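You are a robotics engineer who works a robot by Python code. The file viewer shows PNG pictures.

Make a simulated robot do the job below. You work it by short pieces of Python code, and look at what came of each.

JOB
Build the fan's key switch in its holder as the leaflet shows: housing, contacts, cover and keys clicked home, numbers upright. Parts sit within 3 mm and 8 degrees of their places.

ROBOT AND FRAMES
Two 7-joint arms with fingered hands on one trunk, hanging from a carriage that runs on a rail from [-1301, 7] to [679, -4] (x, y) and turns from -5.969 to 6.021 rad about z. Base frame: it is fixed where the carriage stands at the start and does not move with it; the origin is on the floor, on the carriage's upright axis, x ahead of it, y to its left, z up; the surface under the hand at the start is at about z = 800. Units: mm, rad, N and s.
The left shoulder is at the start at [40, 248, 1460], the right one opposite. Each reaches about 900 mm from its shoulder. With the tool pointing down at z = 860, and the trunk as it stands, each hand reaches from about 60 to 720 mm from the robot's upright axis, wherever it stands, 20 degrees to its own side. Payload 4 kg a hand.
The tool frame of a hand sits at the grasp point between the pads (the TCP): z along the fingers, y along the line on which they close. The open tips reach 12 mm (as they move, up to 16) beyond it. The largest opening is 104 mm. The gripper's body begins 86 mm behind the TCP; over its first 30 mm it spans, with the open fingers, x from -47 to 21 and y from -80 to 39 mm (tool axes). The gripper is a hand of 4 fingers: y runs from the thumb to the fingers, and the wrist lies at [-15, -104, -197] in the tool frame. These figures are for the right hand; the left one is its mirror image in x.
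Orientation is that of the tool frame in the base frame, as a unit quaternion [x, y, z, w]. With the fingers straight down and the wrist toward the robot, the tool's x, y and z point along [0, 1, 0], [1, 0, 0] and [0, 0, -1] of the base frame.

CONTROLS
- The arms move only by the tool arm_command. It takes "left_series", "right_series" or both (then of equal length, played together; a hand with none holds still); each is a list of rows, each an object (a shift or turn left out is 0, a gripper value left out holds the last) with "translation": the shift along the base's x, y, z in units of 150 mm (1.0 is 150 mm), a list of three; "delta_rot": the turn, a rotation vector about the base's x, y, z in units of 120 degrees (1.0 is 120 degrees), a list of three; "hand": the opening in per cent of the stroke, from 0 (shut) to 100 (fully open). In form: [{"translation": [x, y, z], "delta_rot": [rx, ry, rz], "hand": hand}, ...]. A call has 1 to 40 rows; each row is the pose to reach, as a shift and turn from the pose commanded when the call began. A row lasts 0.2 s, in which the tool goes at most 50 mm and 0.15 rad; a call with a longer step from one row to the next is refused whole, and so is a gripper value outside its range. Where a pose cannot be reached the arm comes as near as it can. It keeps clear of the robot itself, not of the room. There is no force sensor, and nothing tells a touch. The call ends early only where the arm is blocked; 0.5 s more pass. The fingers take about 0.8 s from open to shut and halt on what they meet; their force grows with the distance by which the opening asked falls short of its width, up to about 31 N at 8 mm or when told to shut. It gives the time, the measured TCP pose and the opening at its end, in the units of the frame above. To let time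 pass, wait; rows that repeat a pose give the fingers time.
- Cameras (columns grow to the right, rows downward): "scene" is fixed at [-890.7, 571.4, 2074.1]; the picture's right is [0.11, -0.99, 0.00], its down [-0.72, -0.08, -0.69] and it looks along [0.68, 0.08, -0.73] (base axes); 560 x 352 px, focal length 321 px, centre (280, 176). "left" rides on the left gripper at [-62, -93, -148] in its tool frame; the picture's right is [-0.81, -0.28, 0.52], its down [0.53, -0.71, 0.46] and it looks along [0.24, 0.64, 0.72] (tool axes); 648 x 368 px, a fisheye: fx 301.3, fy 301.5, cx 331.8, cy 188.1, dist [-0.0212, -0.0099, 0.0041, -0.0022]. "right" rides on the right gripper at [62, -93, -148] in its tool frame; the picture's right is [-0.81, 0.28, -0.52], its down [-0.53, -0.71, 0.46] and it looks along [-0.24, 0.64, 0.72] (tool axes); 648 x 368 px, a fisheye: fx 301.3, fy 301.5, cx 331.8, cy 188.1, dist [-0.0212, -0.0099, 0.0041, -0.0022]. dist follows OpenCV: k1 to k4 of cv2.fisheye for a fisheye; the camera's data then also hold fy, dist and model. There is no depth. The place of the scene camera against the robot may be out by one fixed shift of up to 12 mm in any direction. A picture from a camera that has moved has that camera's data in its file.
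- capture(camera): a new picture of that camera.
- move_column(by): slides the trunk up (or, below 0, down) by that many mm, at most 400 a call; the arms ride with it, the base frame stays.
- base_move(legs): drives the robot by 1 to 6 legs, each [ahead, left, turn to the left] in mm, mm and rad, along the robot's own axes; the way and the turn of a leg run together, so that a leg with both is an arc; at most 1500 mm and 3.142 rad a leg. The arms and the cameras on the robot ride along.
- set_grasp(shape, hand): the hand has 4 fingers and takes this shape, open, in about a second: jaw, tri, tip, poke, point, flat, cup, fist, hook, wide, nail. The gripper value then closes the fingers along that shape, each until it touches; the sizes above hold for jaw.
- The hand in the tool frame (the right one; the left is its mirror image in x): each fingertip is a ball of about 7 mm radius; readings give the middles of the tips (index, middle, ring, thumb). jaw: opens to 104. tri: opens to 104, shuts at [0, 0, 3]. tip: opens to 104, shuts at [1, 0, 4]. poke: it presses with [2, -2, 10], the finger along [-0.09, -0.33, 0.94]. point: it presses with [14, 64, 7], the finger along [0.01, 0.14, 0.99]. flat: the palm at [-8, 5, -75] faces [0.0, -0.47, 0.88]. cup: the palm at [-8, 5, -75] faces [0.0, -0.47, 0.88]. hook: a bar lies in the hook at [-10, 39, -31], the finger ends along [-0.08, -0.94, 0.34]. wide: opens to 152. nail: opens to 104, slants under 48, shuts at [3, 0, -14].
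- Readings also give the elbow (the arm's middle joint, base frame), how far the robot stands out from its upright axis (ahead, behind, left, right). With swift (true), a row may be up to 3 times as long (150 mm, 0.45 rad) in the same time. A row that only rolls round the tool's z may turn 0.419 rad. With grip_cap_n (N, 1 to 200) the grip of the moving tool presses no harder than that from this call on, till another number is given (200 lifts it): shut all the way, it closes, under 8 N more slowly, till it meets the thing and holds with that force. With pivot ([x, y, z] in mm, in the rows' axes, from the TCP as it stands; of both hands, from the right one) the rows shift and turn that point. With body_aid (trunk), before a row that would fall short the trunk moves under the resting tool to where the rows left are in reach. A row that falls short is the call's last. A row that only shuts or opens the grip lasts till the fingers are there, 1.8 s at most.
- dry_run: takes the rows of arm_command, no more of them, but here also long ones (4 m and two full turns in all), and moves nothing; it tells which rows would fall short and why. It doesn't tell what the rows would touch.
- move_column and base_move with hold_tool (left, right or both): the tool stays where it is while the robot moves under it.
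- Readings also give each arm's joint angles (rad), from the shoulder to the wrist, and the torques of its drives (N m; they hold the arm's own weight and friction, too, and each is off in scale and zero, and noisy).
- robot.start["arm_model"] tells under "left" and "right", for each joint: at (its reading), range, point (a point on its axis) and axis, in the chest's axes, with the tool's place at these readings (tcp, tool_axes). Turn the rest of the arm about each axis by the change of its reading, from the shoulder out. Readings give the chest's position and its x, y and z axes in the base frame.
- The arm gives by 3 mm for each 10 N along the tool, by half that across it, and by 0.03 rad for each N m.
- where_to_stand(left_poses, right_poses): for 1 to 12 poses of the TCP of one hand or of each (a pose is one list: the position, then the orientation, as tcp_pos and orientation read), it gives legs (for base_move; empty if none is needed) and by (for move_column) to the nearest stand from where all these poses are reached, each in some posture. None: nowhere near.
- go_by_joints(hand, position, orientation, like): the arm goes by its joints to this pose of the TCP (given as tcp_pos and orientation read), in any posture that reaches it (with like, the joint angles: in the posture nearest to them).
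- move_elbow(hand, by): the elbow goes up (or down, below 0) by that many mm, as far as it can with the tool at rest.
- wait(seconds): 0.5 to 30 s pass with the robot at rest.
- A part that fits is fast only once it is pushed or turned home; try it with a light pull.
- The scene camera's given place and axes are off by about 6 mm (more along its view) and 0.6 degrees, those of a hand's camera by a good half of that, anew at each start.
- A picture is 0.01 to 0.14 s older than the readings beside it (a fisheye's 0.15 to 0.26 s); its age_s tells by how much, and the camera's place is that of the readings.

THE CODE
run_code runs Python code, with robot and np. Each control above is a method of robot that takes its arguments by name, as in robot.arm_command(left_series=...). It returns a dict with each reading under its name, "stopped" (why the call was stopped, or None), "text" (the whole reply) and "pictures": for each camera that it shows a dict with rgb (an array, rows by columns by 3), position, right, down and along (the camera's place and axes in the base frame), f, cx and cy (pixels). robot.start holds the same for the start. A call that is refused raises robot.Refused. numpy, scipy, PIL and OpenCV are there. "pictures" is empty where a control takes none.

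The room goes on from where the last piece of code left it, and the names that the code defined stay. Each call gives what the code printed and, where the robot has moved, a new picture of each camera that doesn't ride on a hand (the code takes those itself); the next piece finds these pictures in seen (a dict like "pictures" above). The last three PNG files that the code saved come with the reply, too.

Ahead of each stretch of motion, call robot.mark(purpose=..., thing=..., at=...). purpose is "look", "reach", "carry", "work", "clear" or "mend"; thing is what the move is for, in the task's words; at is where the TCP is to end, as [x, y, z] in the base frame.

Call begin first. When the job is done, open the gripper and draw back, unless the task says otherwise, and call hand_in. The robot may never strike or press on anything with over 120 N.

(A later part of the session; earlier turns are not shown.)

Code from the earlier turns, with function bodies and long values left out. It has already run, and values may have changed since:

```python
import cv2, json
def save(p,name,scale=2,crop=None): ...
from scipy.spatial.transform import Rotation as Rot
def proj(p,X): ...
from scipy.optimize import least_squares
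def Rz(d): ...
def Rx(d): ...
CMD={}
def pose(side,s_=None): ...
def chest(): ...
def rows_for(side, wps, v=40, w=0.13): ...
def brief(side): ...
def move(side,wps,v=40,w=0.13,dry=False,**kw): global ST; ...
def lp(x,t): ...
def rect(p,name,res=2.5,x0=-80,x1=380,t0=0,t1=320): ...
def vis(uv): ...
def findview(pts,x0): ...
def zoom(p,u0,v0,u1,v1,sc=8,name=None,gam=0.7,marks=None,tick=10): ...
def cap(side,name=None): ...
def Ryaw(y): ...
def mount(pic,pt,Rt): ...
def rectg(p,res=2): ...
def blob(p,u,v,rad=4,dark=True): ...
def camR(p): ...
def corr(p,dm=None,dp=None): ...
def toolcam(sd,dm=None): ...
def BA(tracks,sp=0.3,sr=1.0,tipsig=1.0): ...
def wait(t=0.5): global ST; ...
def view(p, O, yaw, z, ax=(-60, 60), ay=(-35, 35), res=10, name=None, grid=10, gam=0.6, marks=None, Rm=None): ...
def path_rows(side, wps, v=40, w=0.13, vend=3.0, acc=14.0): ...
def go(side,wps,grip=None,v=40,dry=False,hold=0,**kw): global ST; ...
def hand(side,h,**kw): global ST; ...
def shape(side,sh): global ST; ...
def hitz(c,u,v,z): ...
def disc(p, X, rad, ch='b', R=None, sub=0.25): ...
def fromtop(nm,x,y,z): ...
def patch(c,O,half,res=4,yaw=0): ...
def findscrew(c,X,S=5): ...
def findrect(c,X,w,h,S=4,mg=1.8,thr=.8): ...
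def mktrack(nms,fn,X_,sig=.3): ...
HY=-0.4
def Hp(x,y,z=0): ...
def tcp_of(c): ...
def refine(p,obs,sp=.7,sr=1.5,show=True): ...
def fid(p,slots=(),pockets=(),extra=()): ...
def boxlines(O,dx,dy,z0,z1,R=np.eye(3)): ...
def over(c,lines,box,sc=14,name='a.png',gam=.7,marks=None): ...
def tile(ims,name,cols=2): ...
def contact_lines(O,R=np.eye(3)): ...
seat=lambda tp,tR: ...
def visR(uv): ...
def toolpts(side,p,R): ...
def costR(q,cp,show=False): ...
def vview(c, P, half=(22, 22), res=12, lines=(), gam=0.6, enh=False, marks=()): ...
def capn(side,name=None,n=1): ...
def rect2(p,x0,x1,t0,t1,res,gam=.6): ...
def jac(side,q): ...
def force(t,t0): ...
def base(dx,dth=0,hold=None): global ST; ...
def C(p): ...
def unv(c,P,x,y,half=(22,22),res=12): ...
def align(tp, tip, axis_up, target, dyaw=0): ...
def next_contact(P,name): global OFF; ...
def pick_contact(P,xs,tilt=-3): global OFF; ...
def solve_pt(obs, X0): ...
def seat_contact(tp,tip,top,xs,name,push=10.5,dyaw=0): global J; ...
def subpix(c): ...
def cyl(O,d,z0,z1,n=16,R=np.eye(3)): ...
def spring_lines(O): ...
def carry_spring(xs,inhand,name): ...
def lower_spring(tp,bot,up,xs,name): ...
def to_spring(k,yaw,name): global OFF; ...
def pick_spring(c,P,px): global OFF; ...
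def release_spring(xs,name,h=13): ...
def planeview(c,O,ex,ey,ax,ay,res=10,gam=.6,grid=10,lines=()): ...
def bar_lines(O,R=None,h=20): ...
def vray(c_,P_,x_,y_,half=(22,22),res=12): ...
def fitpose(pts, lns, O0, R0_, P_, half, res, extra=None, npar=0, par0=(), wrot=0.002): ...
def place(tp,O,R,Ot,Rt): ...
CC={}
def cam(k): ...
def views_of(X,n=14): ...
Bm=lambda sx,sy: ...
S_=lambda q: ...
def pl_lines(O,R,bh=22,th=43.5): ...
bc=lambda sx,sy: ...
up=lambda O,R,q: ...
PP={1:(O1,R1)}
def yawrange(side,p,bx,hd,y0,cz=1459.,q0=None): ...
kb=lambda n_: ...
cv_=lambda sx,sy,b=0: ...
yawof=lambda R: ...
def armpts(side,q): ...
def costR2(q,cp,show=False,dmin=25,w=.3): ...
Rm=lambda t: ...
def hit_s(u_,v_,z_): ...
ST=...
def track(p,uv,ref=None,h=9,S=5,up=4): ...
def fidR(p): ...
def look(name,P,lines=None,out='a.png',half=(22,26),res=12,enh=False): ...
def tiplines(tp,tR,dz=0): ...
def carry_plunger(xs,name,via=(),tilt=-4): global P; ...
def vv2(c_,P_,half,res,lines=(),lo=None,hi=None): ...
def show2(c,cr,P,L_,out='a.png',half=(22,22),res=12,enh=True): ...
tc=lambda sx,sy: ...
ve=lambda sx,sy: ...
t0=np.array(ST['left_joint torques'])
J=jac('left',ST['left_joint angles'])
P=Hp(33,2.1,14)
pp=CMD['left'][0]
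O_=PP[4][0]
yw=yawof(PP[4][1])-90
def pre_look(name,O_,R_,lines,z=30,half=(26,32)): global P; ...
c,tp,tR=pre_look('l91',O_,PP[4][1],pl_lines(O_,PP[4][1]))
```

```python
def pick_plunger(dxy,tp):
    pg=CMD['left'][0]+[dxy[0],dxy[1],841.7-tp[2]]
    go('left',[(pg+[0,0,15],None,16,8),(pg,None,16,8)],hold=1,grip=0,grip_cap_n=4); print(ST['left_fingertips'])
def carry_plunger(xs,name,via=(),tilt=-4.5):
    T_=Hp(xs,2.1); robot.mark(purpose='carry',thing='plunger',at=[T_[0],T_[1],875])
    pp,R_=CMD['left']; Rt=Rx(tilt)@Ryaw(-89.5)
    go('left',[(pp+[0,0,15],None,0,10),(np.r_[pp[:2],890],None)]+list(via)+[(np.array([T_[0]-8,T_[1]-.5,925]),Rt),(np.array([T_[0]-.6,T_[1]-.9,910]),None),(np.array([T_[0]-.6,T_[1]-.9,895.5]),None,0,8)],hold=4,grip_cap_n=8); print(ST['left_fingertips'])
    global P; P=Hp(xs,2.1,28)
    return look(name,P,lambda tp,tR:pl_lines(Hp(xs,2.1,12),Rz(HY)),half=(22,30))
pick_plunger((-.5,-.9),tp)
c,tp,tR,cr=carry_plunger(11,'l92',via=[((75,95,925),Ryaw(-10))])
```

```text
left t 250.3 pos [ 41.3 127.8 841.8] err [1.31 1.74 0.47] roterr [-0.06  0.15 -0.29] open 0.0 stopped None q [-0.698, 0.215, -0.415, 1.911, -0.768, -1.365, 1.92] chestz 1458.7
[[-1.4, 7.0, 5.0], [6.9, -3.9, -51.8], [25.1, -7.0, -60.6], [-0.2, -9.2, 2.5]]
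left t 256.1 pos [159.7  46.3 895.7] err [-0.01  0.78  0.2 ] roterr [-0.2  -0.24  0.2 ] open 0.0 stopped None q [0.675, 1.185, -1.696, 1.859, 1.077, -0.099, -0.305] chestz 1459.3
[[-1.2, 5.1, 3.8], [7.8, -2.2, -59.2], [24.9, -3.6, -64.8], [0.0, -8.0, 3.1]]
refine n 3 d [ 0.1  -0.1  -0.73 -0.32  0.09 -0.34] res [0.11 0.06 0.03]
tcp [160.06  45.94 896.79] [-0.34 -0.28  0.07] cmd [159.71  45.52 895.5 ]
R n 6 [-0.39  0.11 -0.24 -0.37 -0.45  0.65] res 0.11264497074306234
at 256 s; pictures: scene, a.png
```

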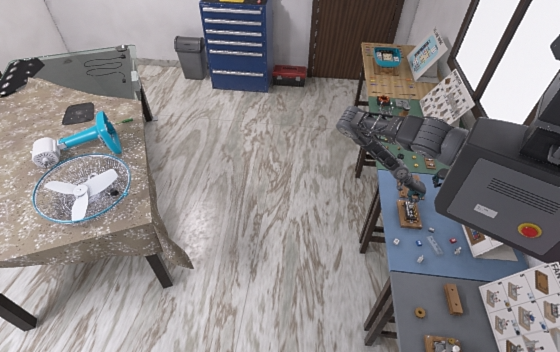

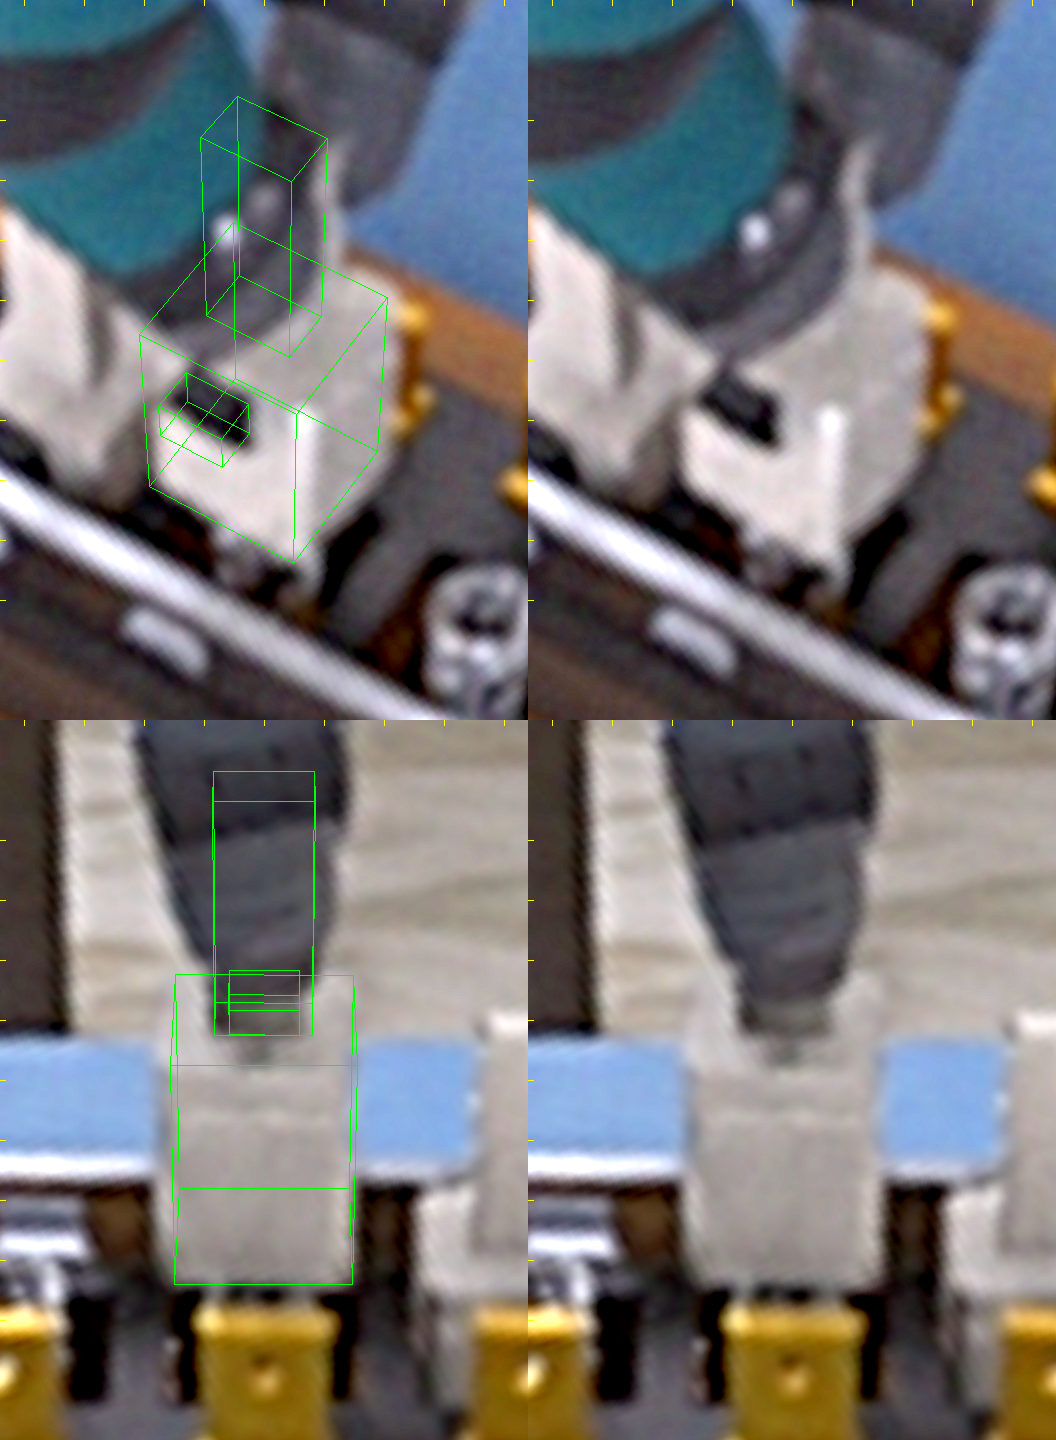

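```python
def fit_pl(Lp_,Rp_,xs):
    pts=[(c,*Lp_[0],tc(-1,1)),(c,*Lp_[1],tc(-1,-1)),(c,*Lp_[2],bc(-1,1)),(c,*Lp_[3],bc(1,1)),(c,*Lp_[4],bc(-1,-1)),(c,*Lp_[5],(0,9.5,18.5)),(cr,*Rp_[0],bc(-1,-1)),(cr,*Rp_[1],bc(1,-1))]
    pin=tp+tR@np.mean(np.array(ST['left_fingertips'])[[0,3]],0)
    O_p,R_p,_=fitpose(pts,[(cr,*Rp_[2],*ve(-1,-1)),(cr,*Rp_[3],*ve(1,-1))],Hp(xs,2.1,12),np.eye(3),P,(22,30),12,extra=lambda O,R,q:[(R.T@(pin-O))[1]*.6-.6])
    print('pinch in part',R_p.T@(pin-O_p),'vs pocket',O_p-Hp(xs,2.0)); return O_p,R_p
def lower_pl(O_p,R_p,xs,name,z=2):
    global t0,J,P
    pp,RR=place(tp,O_p,R_p,Hp(xs-.15,2.0,9.5),Rz(HY)); print(pp-CMD['left'][0])
    t0=np.array(ST['left_joint torques']); J=jac('left',ST['left_joint angles'])
    go('left',[(pp,RR,0,2.5),(pp+[0,0,z-9.5],None,0,2.5)],hold=3); print(ST['left_fingertips'],force(ST['left_joint torques'],t0))
    P=Hp(xs,2.1,18)
    return look(name,P,pl_lines(Hp(xs,2.0,z),Rz(HY))+boxlines(Hp(xs,2.0),16.2,15.2,0,0,Rz(HY)),half=(22,30))
O_p,R_p=fit_pl([(305,412),(400,292),(308,560),(160,482),(394,455),(212,408)],[(163,568),(352,568),(158,400),(354,400)],11)
c,tp,tR,cr=lower_pl(O_p,R_p,11,'l93')
```

```text
O [159.59  45.64 854.38] rot [ 0.23  0.45 -1.05] par [] res [-0.  -0.2  0.1  0.1  0.1 -0.1  0.3  0.2 -0.  -0.1 -0.   0.   0.6 -0.2  0.3 -0.2  0.4 -0.3  0.1  0.   0.1 -0.7 -0.1 -0.1  0.4 -0.5  0.4]
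pinch in part [-0.45  1.6  38.84] vs pocket [-0.73 -0.69 12.18]
[ 0.24  0.86 -2.68]
left t 257.8 pos [157.8  47.2 885.4] err [-2.16  0.81  0.08] roterr [ 0.04 -0.35  0.03] open 0.0 stopped None q [0.6, 1.166, -1.632, 1.831, 1.018, -0.098, -0.272] chestz 1459.3
[[-1.2, 5.1, 3.8], [7.8, -2.2, -59.2], [24.9, -3.6, -64.8], [0.0, -8.0, 3.1]] [-0.4   0.02  0.22]
refine n 3 d [ 0.45  1.29 -0.51 -1.09  0.6   0.36] res [0.04 0.03 0.06]
tcp [160.05  47.17 886.16] [ 0.07 -0.38 -0.04] cmd [159.96  46.39 885.32]
R n 6 [-0.28  0.06 -0.1  -0.24 -0.53  0.6 ] res 0.13961371731889471
at 258 s; pictures: scene, a.png
```

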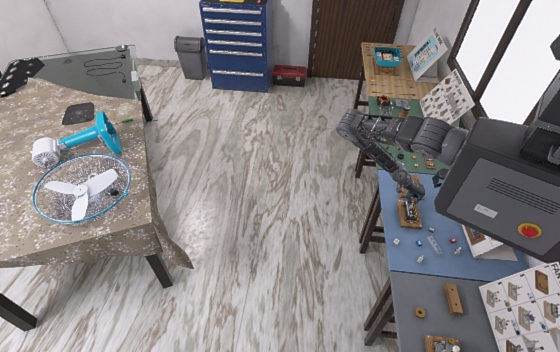

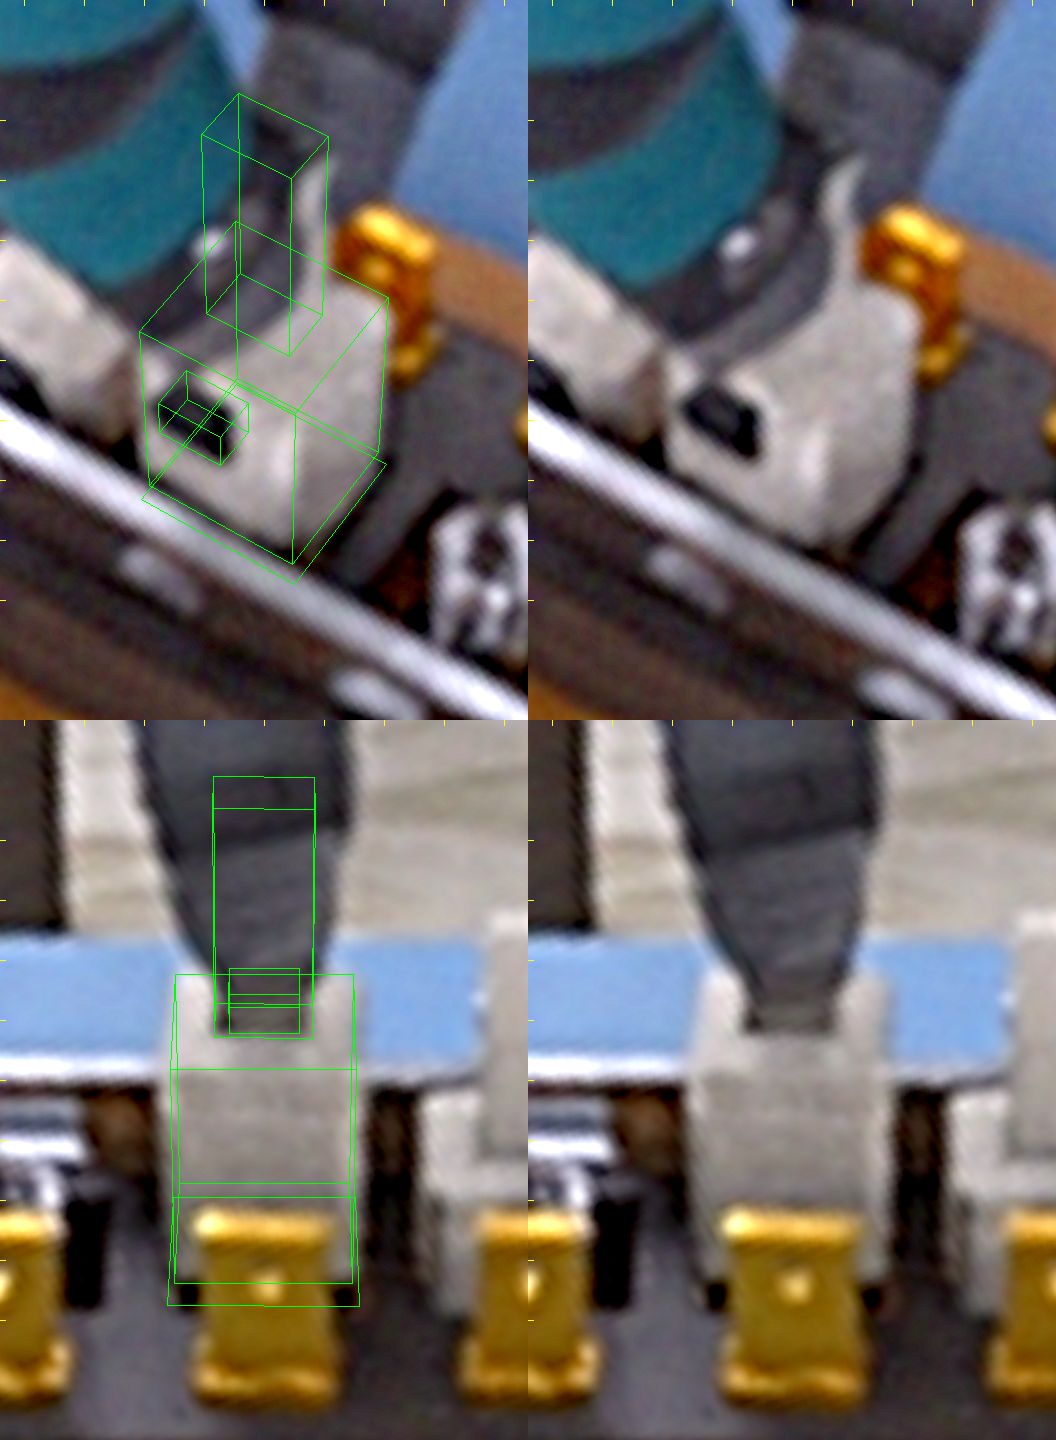

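```python
def finish_pl(xs,name,d=(0,0),dz=11.2):
    pp=CMD['left'][0]+[d[0],d[1],0]
    go('left',[(pp+[0,0,-.3],None,0,1.5),(pp+[0,0,-3.5],None,0,1.5),(pp+[0,0,-dz],None,0,3)],hold=1); F=force(ST['left_joint torques'],t0); print(F)
    if abs(F[2])>3: print('resists'); return look(name,Hp(xs,2.1,14),pl_lines(Hp(xs,2.0,-9),Rz(HY)),half=(22,30))
    hand('left',12,grip_cap_n=3)
    robot.mark(purpose='clear',thing='plunger',at=(pp+[0,0,12]).tolist())
    go('left',[(pp+[0,0,12],None,12,10)],hold=2)
    return look(name,Hp(xs,2.1,14),pl_lines(Hp(xs,2.0,-10),Rz(HY)),half=(22,30))
c,tp,tR,cr=finish_pl(11,'l94',(0,-.25))
O_=PP[3][0]; yw=yawof(PP[3][1])-90
go('left',[((140,55,907),Ryaw(-70),20),(C([O_[0]+20,O_[1]+5,895]),Ryaw(yw-10)),(C([O_[0],O_[1],864]),Ryaw(yw),20,20)],dry=True)
```

```text
left t 259.5 pos [162.1  44.1 880.6] err [ 2.14 -2.04  6.48] roterr [-0.31 -0.58  0.15] open 0.0 stopped None q [0.614, 1.148, -1.653, 1.803, 1.03, -0.075, -0.283] chestz 1459.1
[ -2.65  -1.1  -12.79]
resists
refine n 3 d [ 1.23 -0.47  0.04  0.34  1.01 -0.22] res [0.03 0.07 0.07]
tcp [163.52  44.96 880.71] [-0.34 -0.5  -0.03] cmd [159.96  46.14 874.12]
R n 6 [ 0.42  0.05  0.56 -0.15  0.22  0.05] res 0.09187863765311022
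24 every row is in reach
left fingertips at the last pose, as now bent (base frame): [[-97.0, 42.0, 859.0], [-109.0, 38.0, 923.0], [-125.0, 45.0, 929.0], [-105.0, 31.0, 861.0]]
at 260 s; pictures: scene, a.png
```

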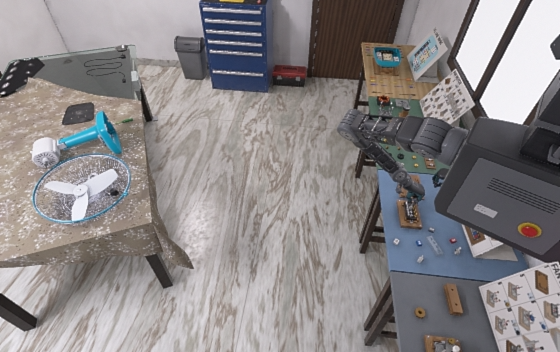

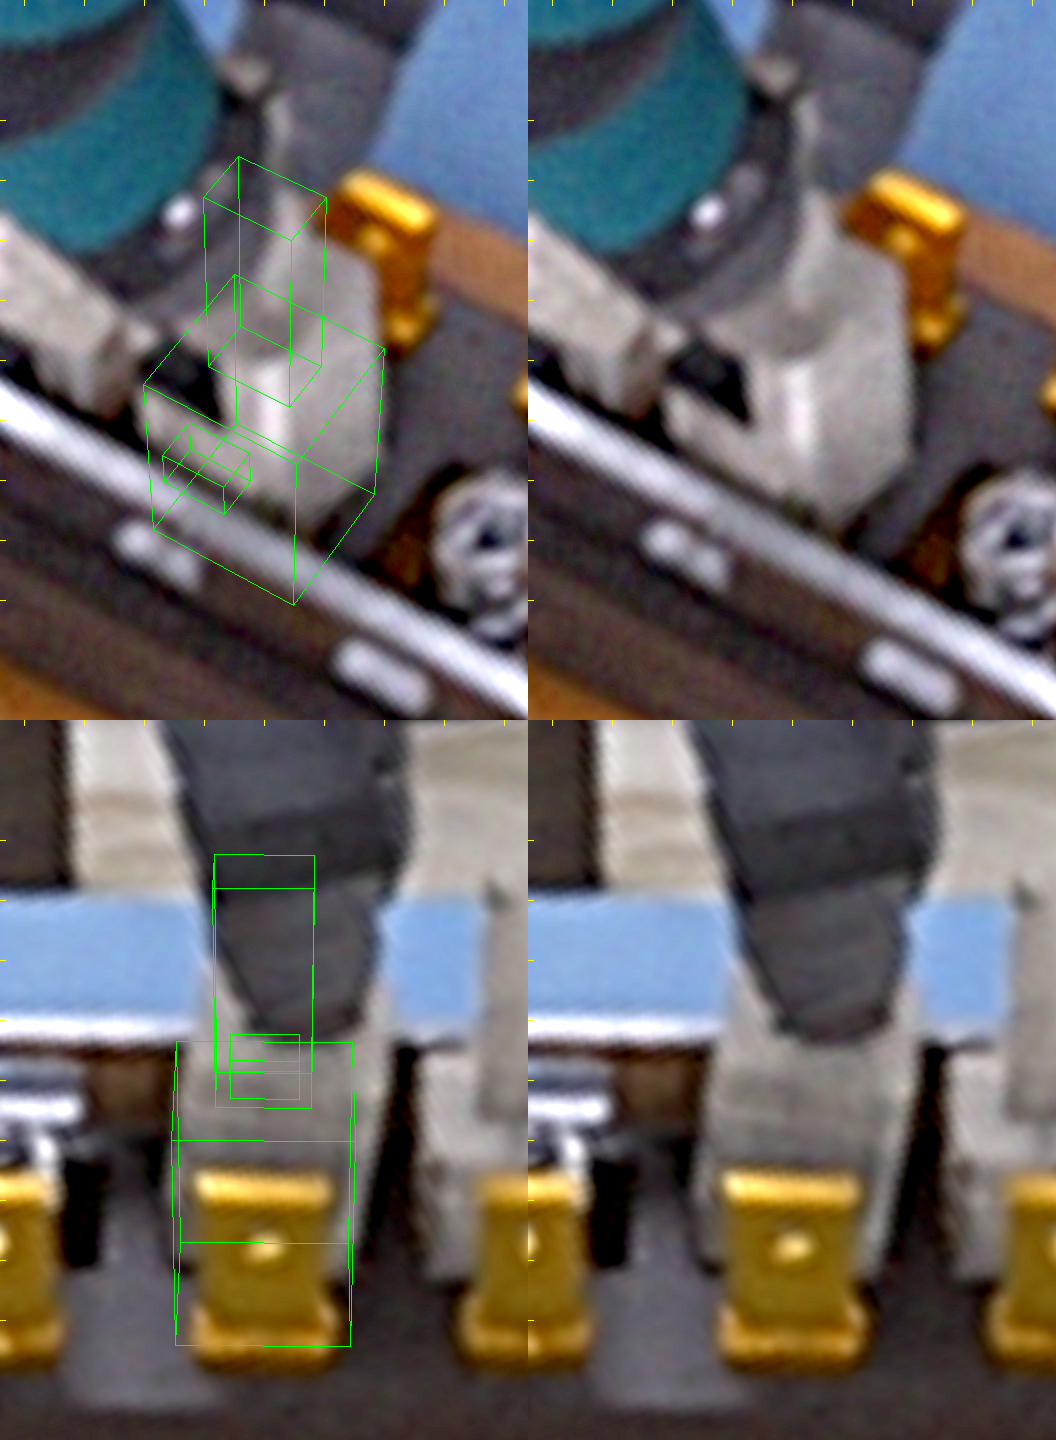

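```python
robot.mark(purpose='mend',thing='plunger',at=[160,46,885])
pp=CMD['left'][0]
go('left',[(pp+[.4,0,10],None,0,3)],hold=3); print(ST['left_fingertips'],force(ST['left_joint torques'],t0))
P=Hp(11,2.1,18)
c,tp,tR,cr=look('l95',P,pl_lines(Hp(11,2.0,2),Rz(HY))+boxlines(Hp(11,2.0),16.2,15.2,0,0,Rz(HY)),half=(22,30))
```

```text
left t 261.0 pos [160.7  47.2 884.5] err [0.34 1.06 0.38] roterr [ 0.15 -0.35  0.03] open 0.0 stopped None q [0.616, 1.164, -1.651, 1.824, 1.028, -0.089, -0.279] chestz 1458.3
[[-0.6, 6.4, 4.6], [7.8, -2.2, -59.2], [24.9, -3.6, -64.8], [-0.2, -8.5, 3.3]] [ 0.68 -1.85 -2.3 ]
refine n 3 d [ 0.5  -0.33 -0.79  0.39  0.73 -0.  ] res [0.04 0.07 0.11]
tcp [160.88  47.87 884.62] [ 0.1  -0.33 -0.02] cmd [160.36  46.14 884.12]
R n 6 [-0.19  0.17 -0.19 -0.22 -0.44  0.54] res 0.10996878262227483
at 261 s; pictures: scene, a.png
```

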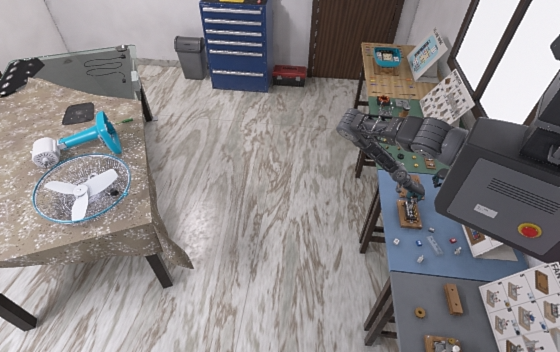

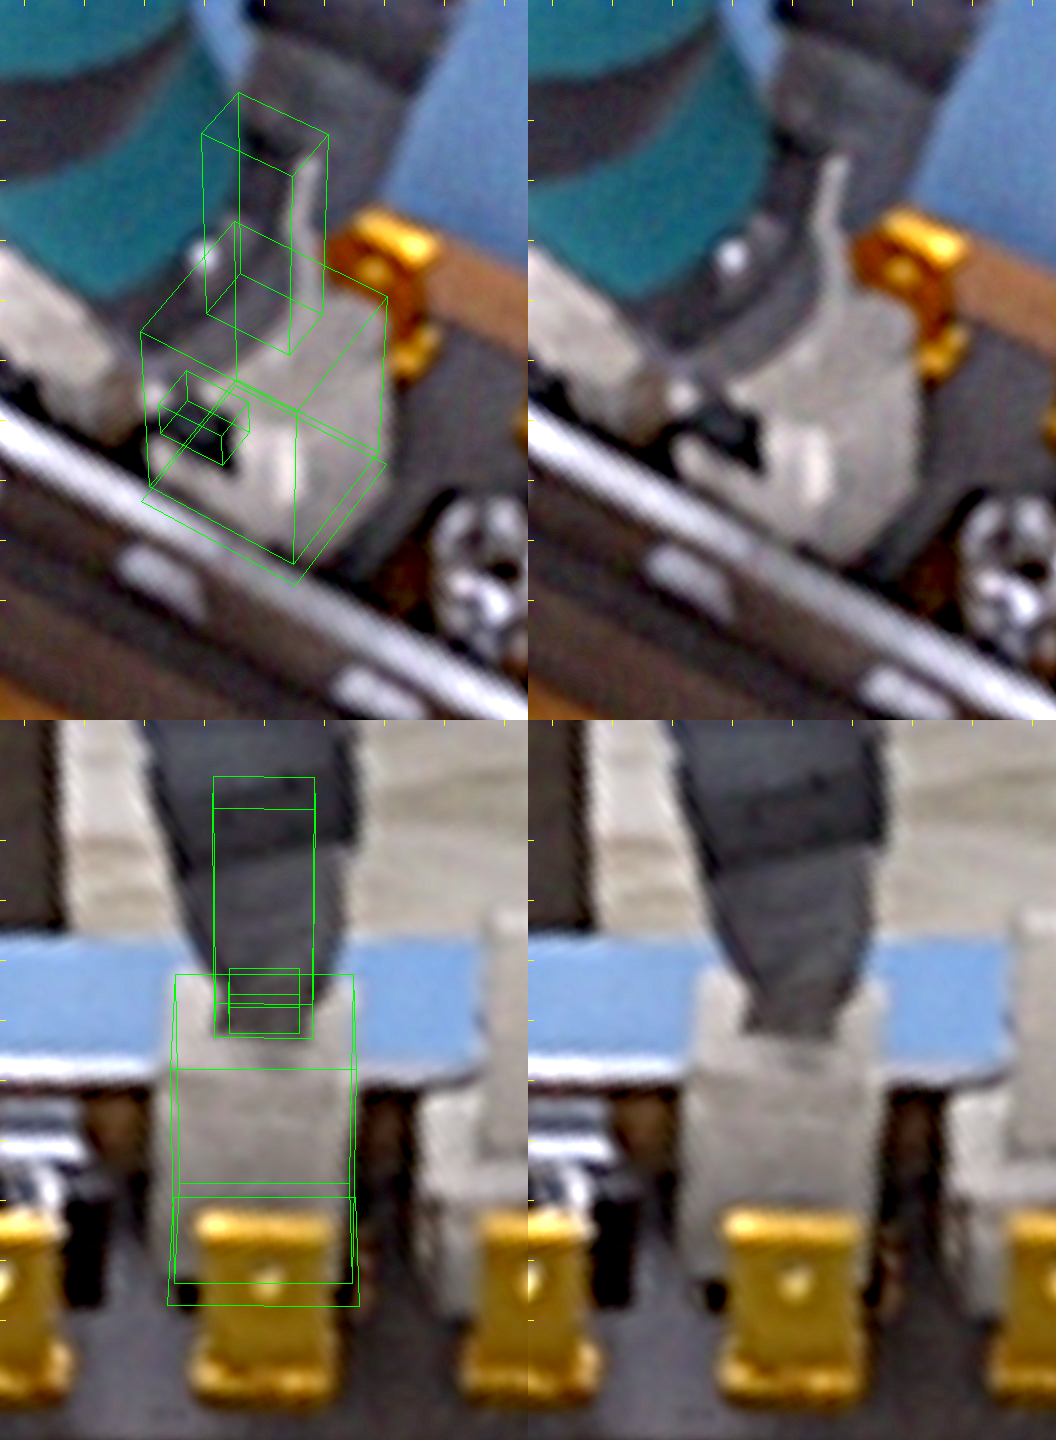

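```python
def sil_fit(c,cr,P,O0,R0_,dims,half=(22,30),res=12,extra=None,name='a.png',S=1.6,draw=None,skip=None,its=3,wrot=.5):
    # automatic fit of a box outline (w,d,z0,z1) to colour edges in both views
    w,d,z0,z1=dims; V=np.array([[sx*w/2,sy*d/2,z] for sx in(-1,1) for sy in(-1,1) for z in(z0,z1)]); ctr=np.array([0,0,(z0+z1)/2])
    E=[(i,j) for i in range(8) for j in range(i+1,8) if (np.abs(V[i]-V[j])>1e-6).sum()==1]
    O,R=np.array(O0,float),R0_
    for it in range(its):
        obs=[]
        for ci,c_ in enumerate((c,cr)):
            img=c_['rgb'].astype(np.float32); cl=R.T@(c_['position']-O)
            for i,j in E:
                m=(V[i]+V[j])/2; ax=np.argmax(np.abs(V[i]-V[j])); vis=[]
                for a in range(3):
                    if a!=ax: n=np.zeros(3); n[a]=np.sign(m[a]-ctr[a]); vis.append(n@(cl-m)>0)
                if sum(vis)!=1: continue
                for t in np.linspace(.15,.85,6):
                    Xl=V[i]*(1-t)+V[j]*t; X=O+R@Xl
                    if skip and skip(ci,Xl): continue
                    n3=np.cross(X-c_['position'],R@(V[j]-V[i])); n3/=np.linalg.norm(n3)
                    if n3@(R@(Xl-ctr))<0: n3=-n3
                    ss=np.arange(-S-1,S+1.01,.1); e3=R@(V[j]-V[i]); e3/=np.linalg.norm(e3)
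                    uv=proj(c_,X+ss[:,None,None]*n3+np.array([-.7,0,.7])[None,:,None]*e3).astype(np.float32)
                    pr_=cv2.remap(img,uv[...,0],uv[...,1],cv2.INTER_CUBIC).mean(1); g=np.linalg.norm(pr_[10:]-pr_[:-10],axis=1); sm=ss[5:-5]
                    k=np.argmax(g)
                    if g[k]<9 or abs(sm[k])>S: continue
                    obs.append((ci,Xl,X+sm[k]*n3,n3,min(g[k],30)/30))
        def f_(z):
            Rn=Rot.from_rotvec(z[3:6]).as_matrix()@R; On=O+z[:3]
            return np.r_[[(n3@(On+Rn@Xl-Xo)+z[6+ci])*wt/.2 for ci,Xl,Xo,n3,wt in obs],extra(On,Rn) if extra else [],np.degrees(Rot.from_matrix(Rn@R0_.T).as_rotvec())*wrot,z[6:]/.5]
        o_=least_squares(f_,np.zeros(8),loss='cauchy',f_scale=1.2); z=o_.x; O=O+z[:3]; R=Rot.from_rotvec(z[3:6]).as_matrix()@R
    print('n',len(obs),'O',O,'rot',np.degrees(Rot.from_matrix(R).as_rotvec()),'margins',z[6:])
    Ls=(draw(O,R) if draw else boxlines(O,w,d,z0,z1,R))
    dots=lambda k:[(o[2]-.15*o[3],o[2]+.15*o[3]) for o in obs if o[0]==k]
    tile([vv2(c,P,half,res,Ls),vv2(c,P,half,res,dots(0)),vv2(cr,P,half,res,Ls),vv2(cr,P,half,res,dots(1))],name)
    return O,R
def pl_auto(O0,R0_=None,name='a.png',inpocket=True):
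    pin=tp+tR@np.mean(np.array(ST['left_fingertips'])[[0,3]],0)
    skip=lambda ci,X:(ci==0 and X[2]>17 and X[0]>-3) or (ci==1 and inpocket and X[2]<1 and abs(X[0])<7) or (ci==1 and X[2]>21 and abs(X[0])<5.5)
    O,R=sil_fit(c,cr,P,O0,Rz(HY) if R0_ is None else R0_,(15,14,0,22),extra=lambda O,R:[((R.T@(pin-O))[1]-1.4)/1.],draw=pl_lines,skip=skip,name=name)
    print('pinch',R.T@(pin-O)); return O,R
O_p,R_p=pl_auto(Hp(9.8,2.5,2)); print(O_p-Hp(11,2))
```

```text
n 42 O [158.58  46.41 842.53] rot [-0.07  3.81 -2.09] margins [-0.18  0.5 ]
pinch [-0.67  2.15 38.11]
[-1.73  0.09  0.33]
at 261 s; pictures: a.png
```

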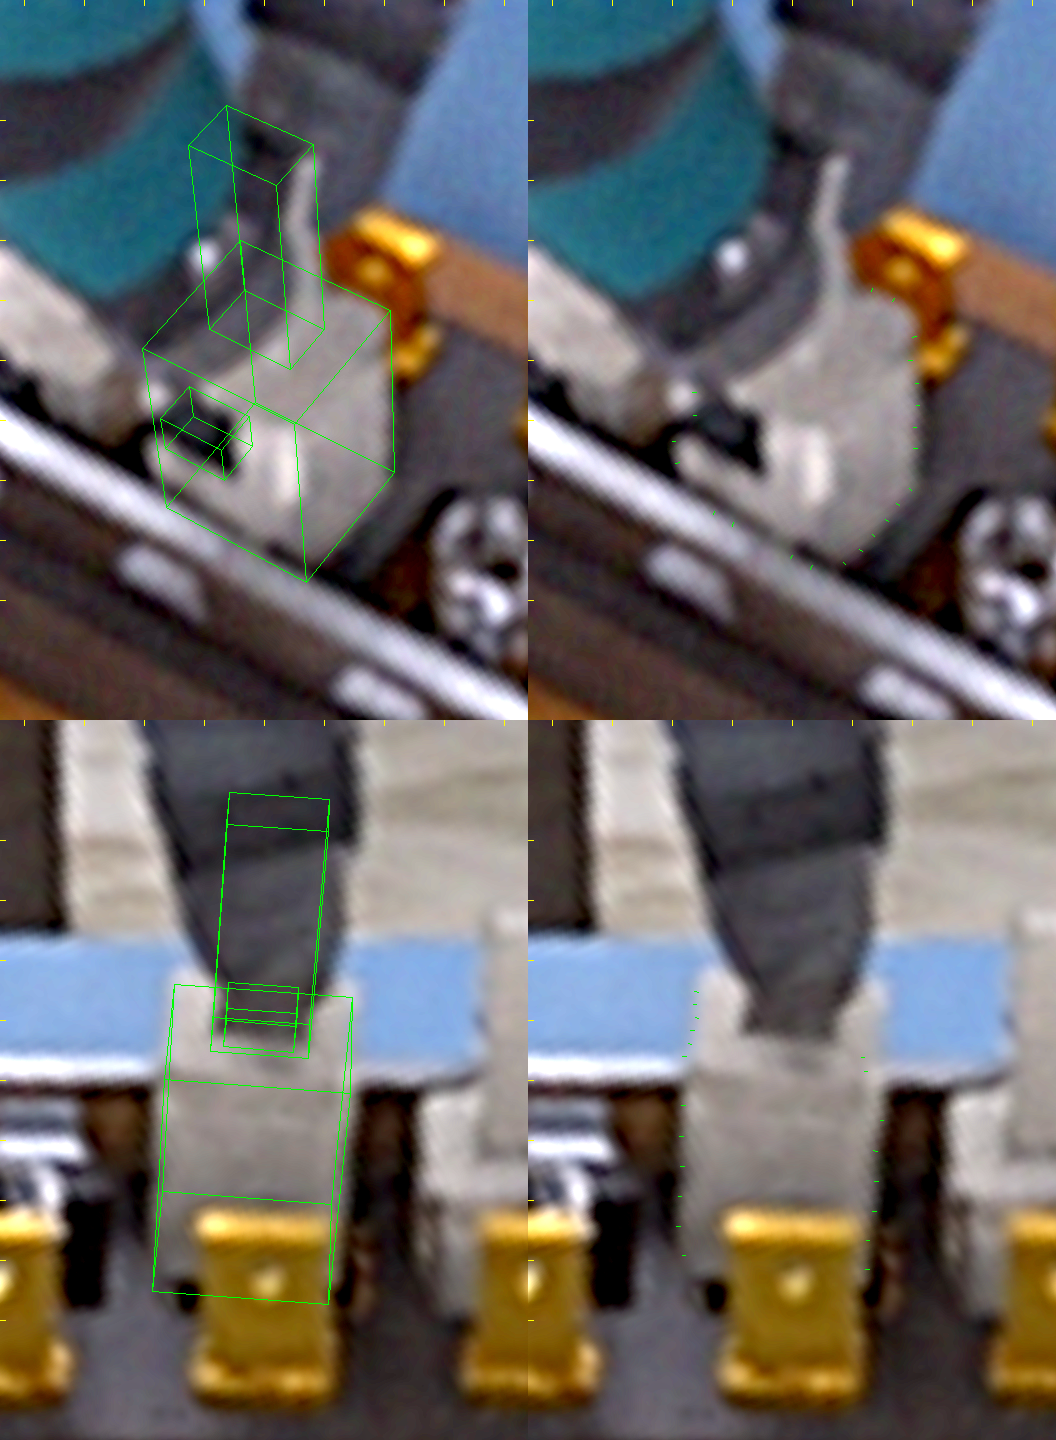

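```python
O_p=np.array([158.55,47.0,843.4]); R_p=Rot.from_rotvec(np.radians([0,3.4,-1.8])).as_matrix()
pp,RR=place(tp,O_p,R_p,Hp(10.95,1.7,1.6),Rz(HY)); print(pp-CMD['left'][0])
go('left',[(pp,RR,0,1.5)],hold=3); print(ST['left_fingertips'],force(ST['left_joint torques'],t0))
c,tp,tR,cr=look('l96',P,pl_lines(Hp(11,1.8,1.6),Rz(HY))+boxlines(Hp(11,1.8),16.2,15.2,0,0,Rz(HY)),half=(22,30))
O_p,R_p=pl_auto(Hp(11,1.8,1.6),name='b.png'); print(O_p-Hp(11,1.8))
```

```text
[-0.76 -0.94  0.46]
left t 264.5 pos [159.6  46.1 885.4] err [0.   0.91 0.82] roterr [ 0.19 -0.1   0.03] open 0.0 stopped None q [0.302, 1.157, -1.302, 1.859, 0.74, -0.166, -0.122] chestz 1458.3
[[-0.6, 6.4, 4.6], [7.8, -2.2, -59.2], [24.9, -3.6, -64.8], [-0.2, -8.5, 3.3]] [-1.59  3.08  3.94]
refine n 3 d [ 0.36  0.71 -0.96 -0.91  0.4  -0.45] res [0.14 0.05 0.1 ]
tcp [160.2   46.49 885.42] [ 0.14 -0.16 -0.07] cmd [159.6   45.19 884.58]
R n 6 [-0.16  0.15 -0.18 -0.35 -0.44  0.77] res 0.09571527255775436
n 43 O [160.48  46.03 842.62] rot [ 1.28 -0.02 -1.07] margins [0.12 0.58]
pinch [-0.45  2.02 38.72]
[ 0.17 -0.09  0.42]
at 265 s; pictures: scene, a.png, b.png
```

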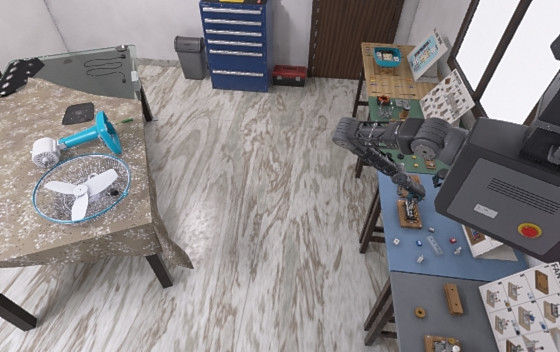

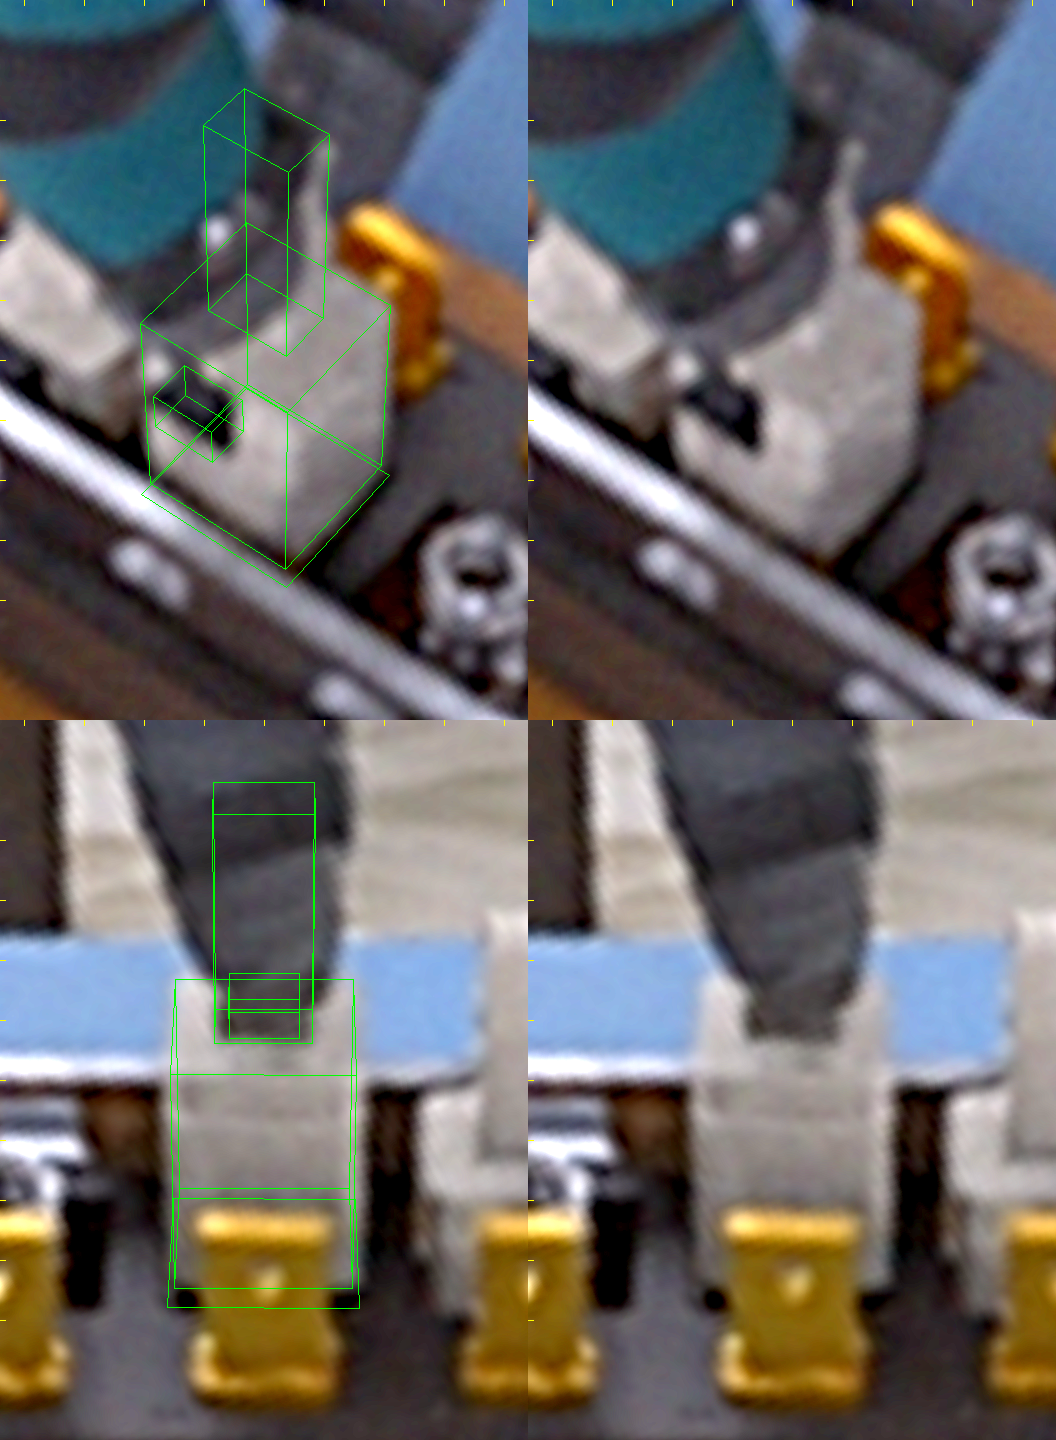

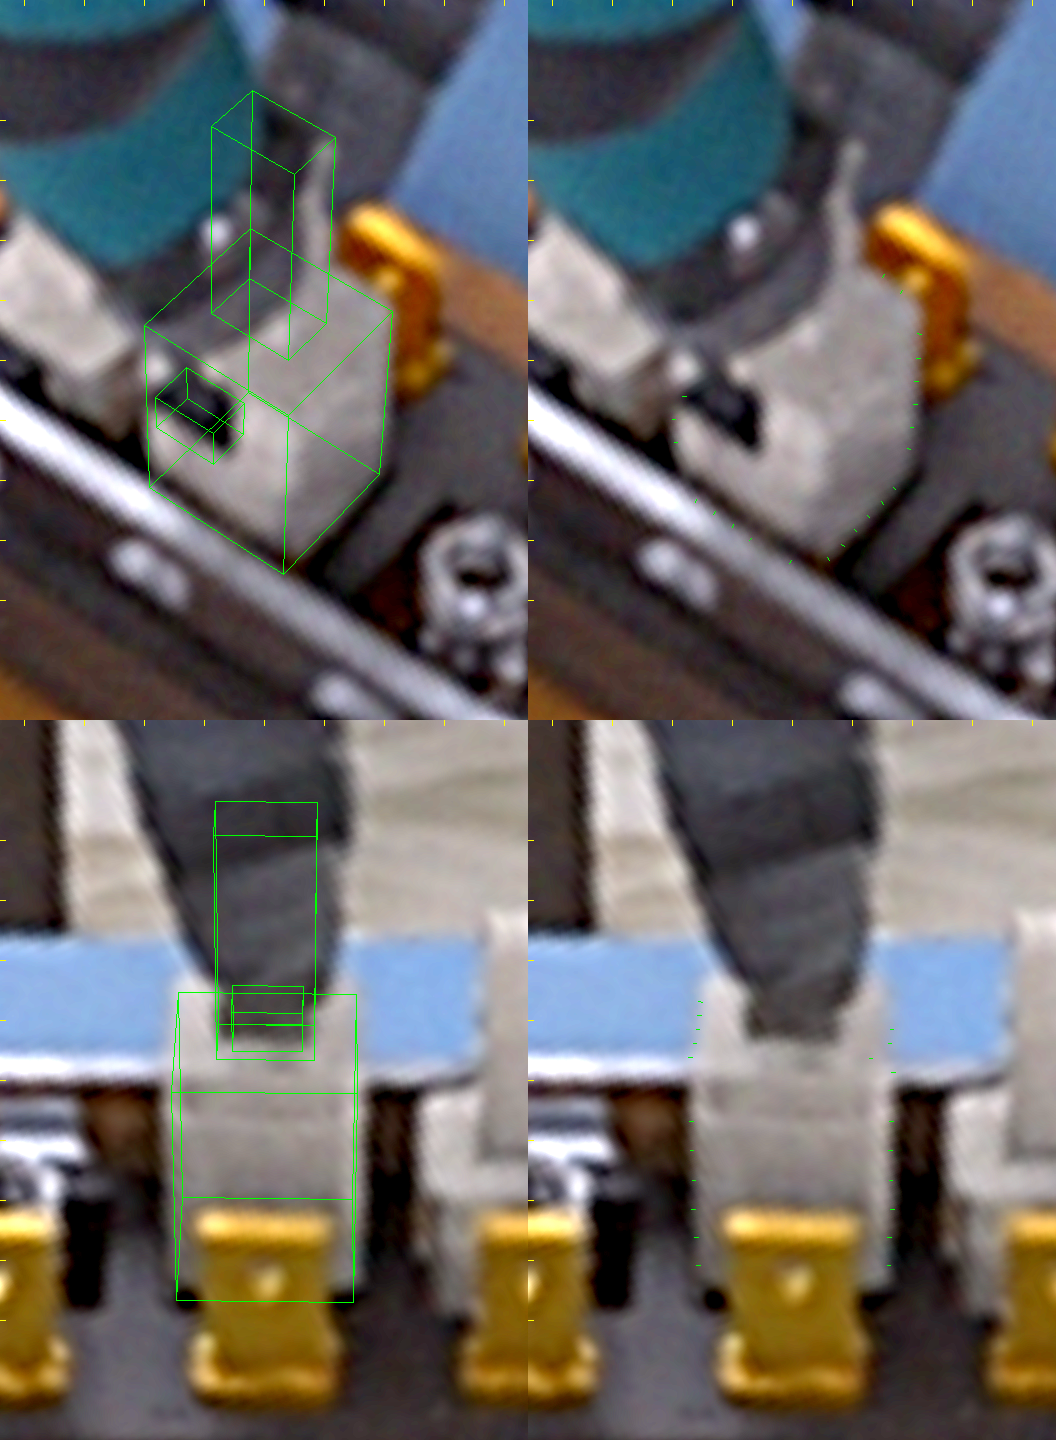

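```python
robot.mark(purpose='carry',thing='plunger',at=[160,46,874])
def finish_pl(xs,name,d=(0,0),dz=11.2):
    global t0,J
    t0=np.array(ST['left_joint torques']); J=jac('left',ST['left_joint angles']); z0=pose('left')[0][2]
    pp=CMD['left'][0]+[d[0],d[1],0]
    go('left',[(pp+[0,0,-.3],None,0,1.5),(pp+[0,0,-5],None,0,1.5)],hold=0); F=force(ST['left_joint torques'],t0); print(F)
    if abs(F[2])>3: print('resists'); return look(name,Hp(xs,2.1,18),pl_lines(Hp(xs,1.8,-3),Rz(HY)),half=(22,30))
    go('left',[(pp+[0,0,-dz],None,0,3)],hold=0); F=force(ST['left_joint torques'],t0); print(F)
    if abs(F[2])>3.5: print('resists'); return look(name,Hp(xs,2.1,14),pl_lines(Hp(xs,1.8,-9),Rz(HY)),half=(22,30))
    hand('left',12,grip_cap_n=3)
    robot.mark(purpose='clear',thing='plunger',at=(pp+[0,0,12]).tolist())
    go('left',[(pp+[0,0,12],None,12,10)],hold=2)
    return look(name,Hp(xs,2.1,14),pl_lines(Hp(xs,1.8,-10),Rz(HY)),half=(22,30))
c,tp,tR,cr=finish_pl(11,'l97',(-.1,0),10.8)
```

```text
left t 265.5 pos [160.4  45.1 879.6] err [ 0.9  -0.09  0.02] roterr [ 0.19 -0.1   0.03] open 0.0 stopped None q [0.302, 1.147, -1.309, 1.843, 0.74, -0.159, -0.126] chestz 1458.3
[ 0.65 -1.49 -2.01]
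left t 266.4 pos [158.8  46.4 873.7] err [-0.7   1.21 -0.08] roterr [ 0.19 -0.1   0.03] open 0.0 stopped None q [0.302, 1.133, -1.314, 1.822, 0.74, -0.15, -0.131] chestz 1458.3
[ 0.59 -1.96 -2.55]
left t 267.7 pos [158.8  46.4 873.7] err [-0.7   1.21 -0.08] roterr [ 0.19 -0.1   0.03] open 11.7 stopped None q [0.302, 1.133, -1.314, 1.822, 0.74, -0.15, -0.131] chestz 1458.3
[[-0.4, 13.0, 4.4], [9.7, -4.1, -49.4], [25.0, -7.2, -56.8], [-0.2, -14.0, 2.3]]
left t 268.9 pos [160.6  47.7 897.2] err [1.1  2.51 0.62] roterr [ 0.19 -0.1   0.03] open 11.3 stopped None q [0.298, 1.183, -1.286, 1.897, 0.738, -0.183, -0.108] chestz 1458.3
refine n 3 d [ 0.22 -0.41 -0.2   0.82  0.55  0.27] res [0.04 0.09 0.13]
tcp [159.82  46.52 896.89] [ 0.08 -0.27  0.  ] cmd [159.5   45.19 896.58]
R n 6 [-0.26  0.05 -0.13 -0.27 -0.58  0.7 ] res 0.12630814380190714
at 269 s; pictures: scene, a.png
```

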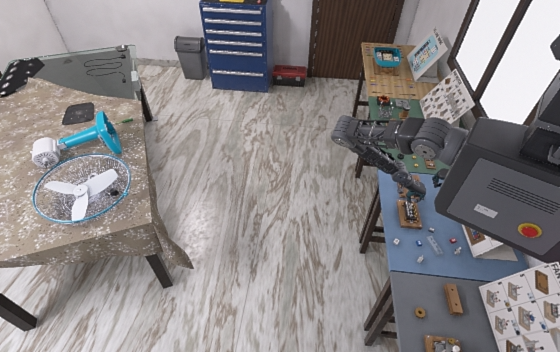

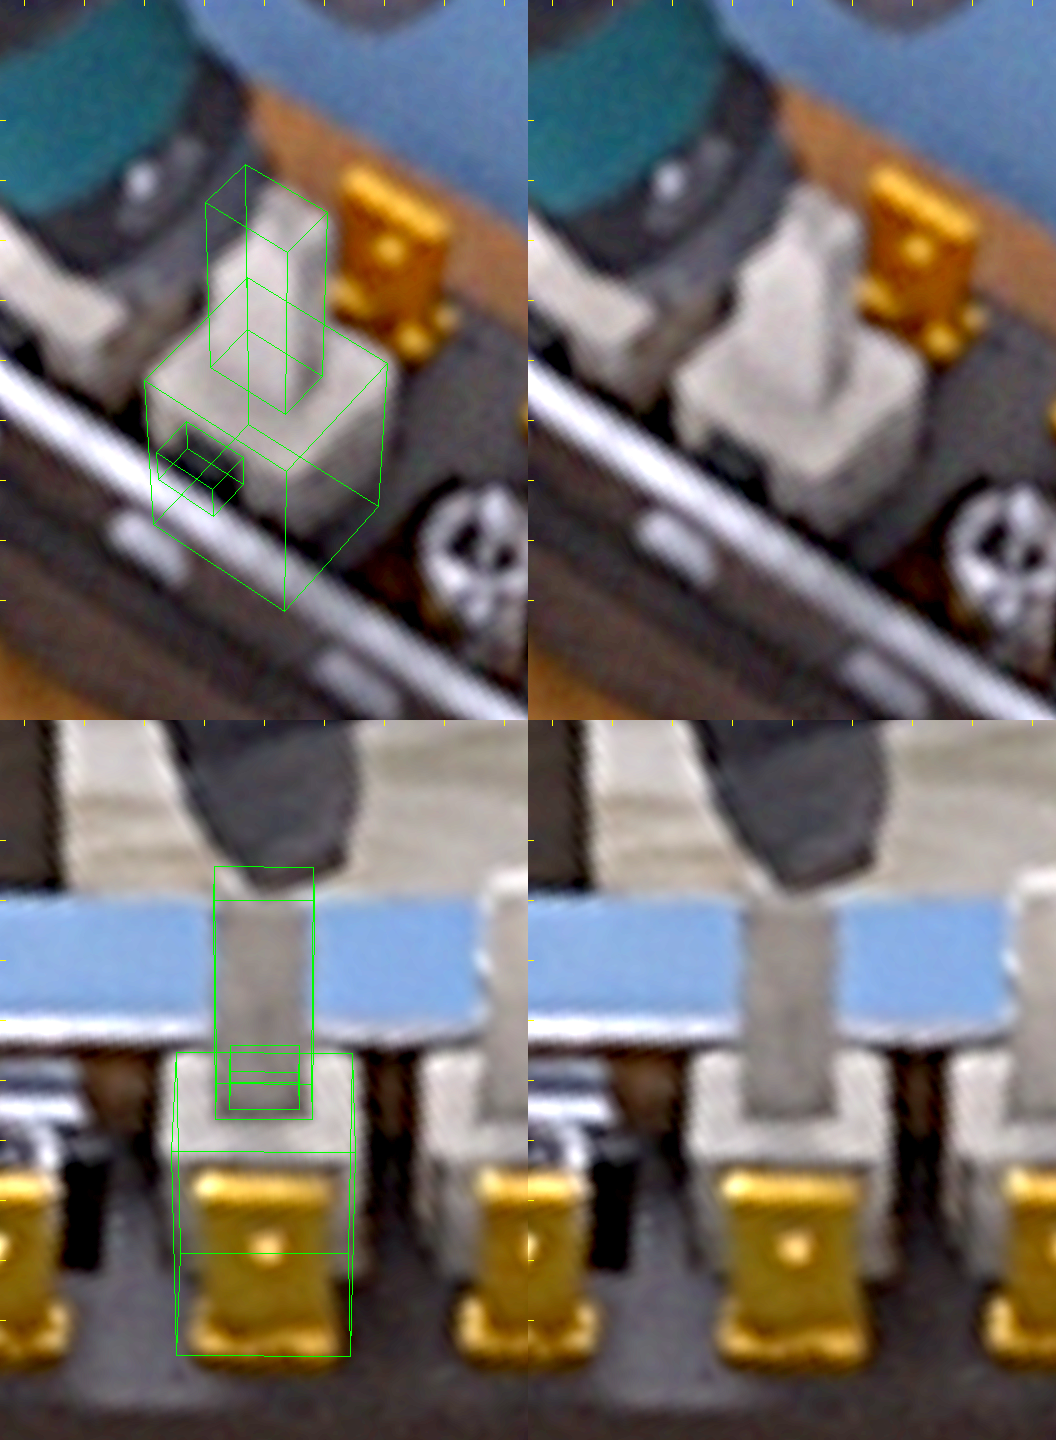

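```python
O_=PP[3][0]; yw=yawof(PP[3][1])-90
robot.mark(purpose='reach',thing='plunger',at=[O_[0],O_[1],842.])
go('left',[((140,55,907),Ryaw(-70),20),(C([O_[0]+20,O_[1]+5,895]),Ryaw(yw-10)),(C([O_[0],O_[1],864]),Ryaw(yw),20,20)],hold=3); print(ST['left_elbow'])
c,tp,tR=pre_look('l98',O_,PP[3][1],pl_lines(O_,PP[3][1]))
```

```text
left t 274.4 pos [-101.2   36.6  864.4] err [0.36 1.65 1.  ] roterr [ 0.11 -0.03  0.11] open 18.2 stopped None q [-0.677, -0.012, -0.726, 1.773, -0.929, -1.721, 2.342] chestz 1458.4
[-255.1, 266.3, 1191.4]
refine n 2 d [ 0.31 -1.31 -0.3   1.05  0.67 -0.47] res [0.11 0.14]
tcp [-100.86   35.33  865.06] read [-101.2   36.6  864.4] cmd [-101.56   34.95  863.4 ] [[-0.5, 18.0, 4.4], [8.0, -2.8, -47.4], [25.0, -7.2, -56.8], [-0.8, -17.6, 3.2]]
at 274 s; pictures: scene, a.png, b.png
```

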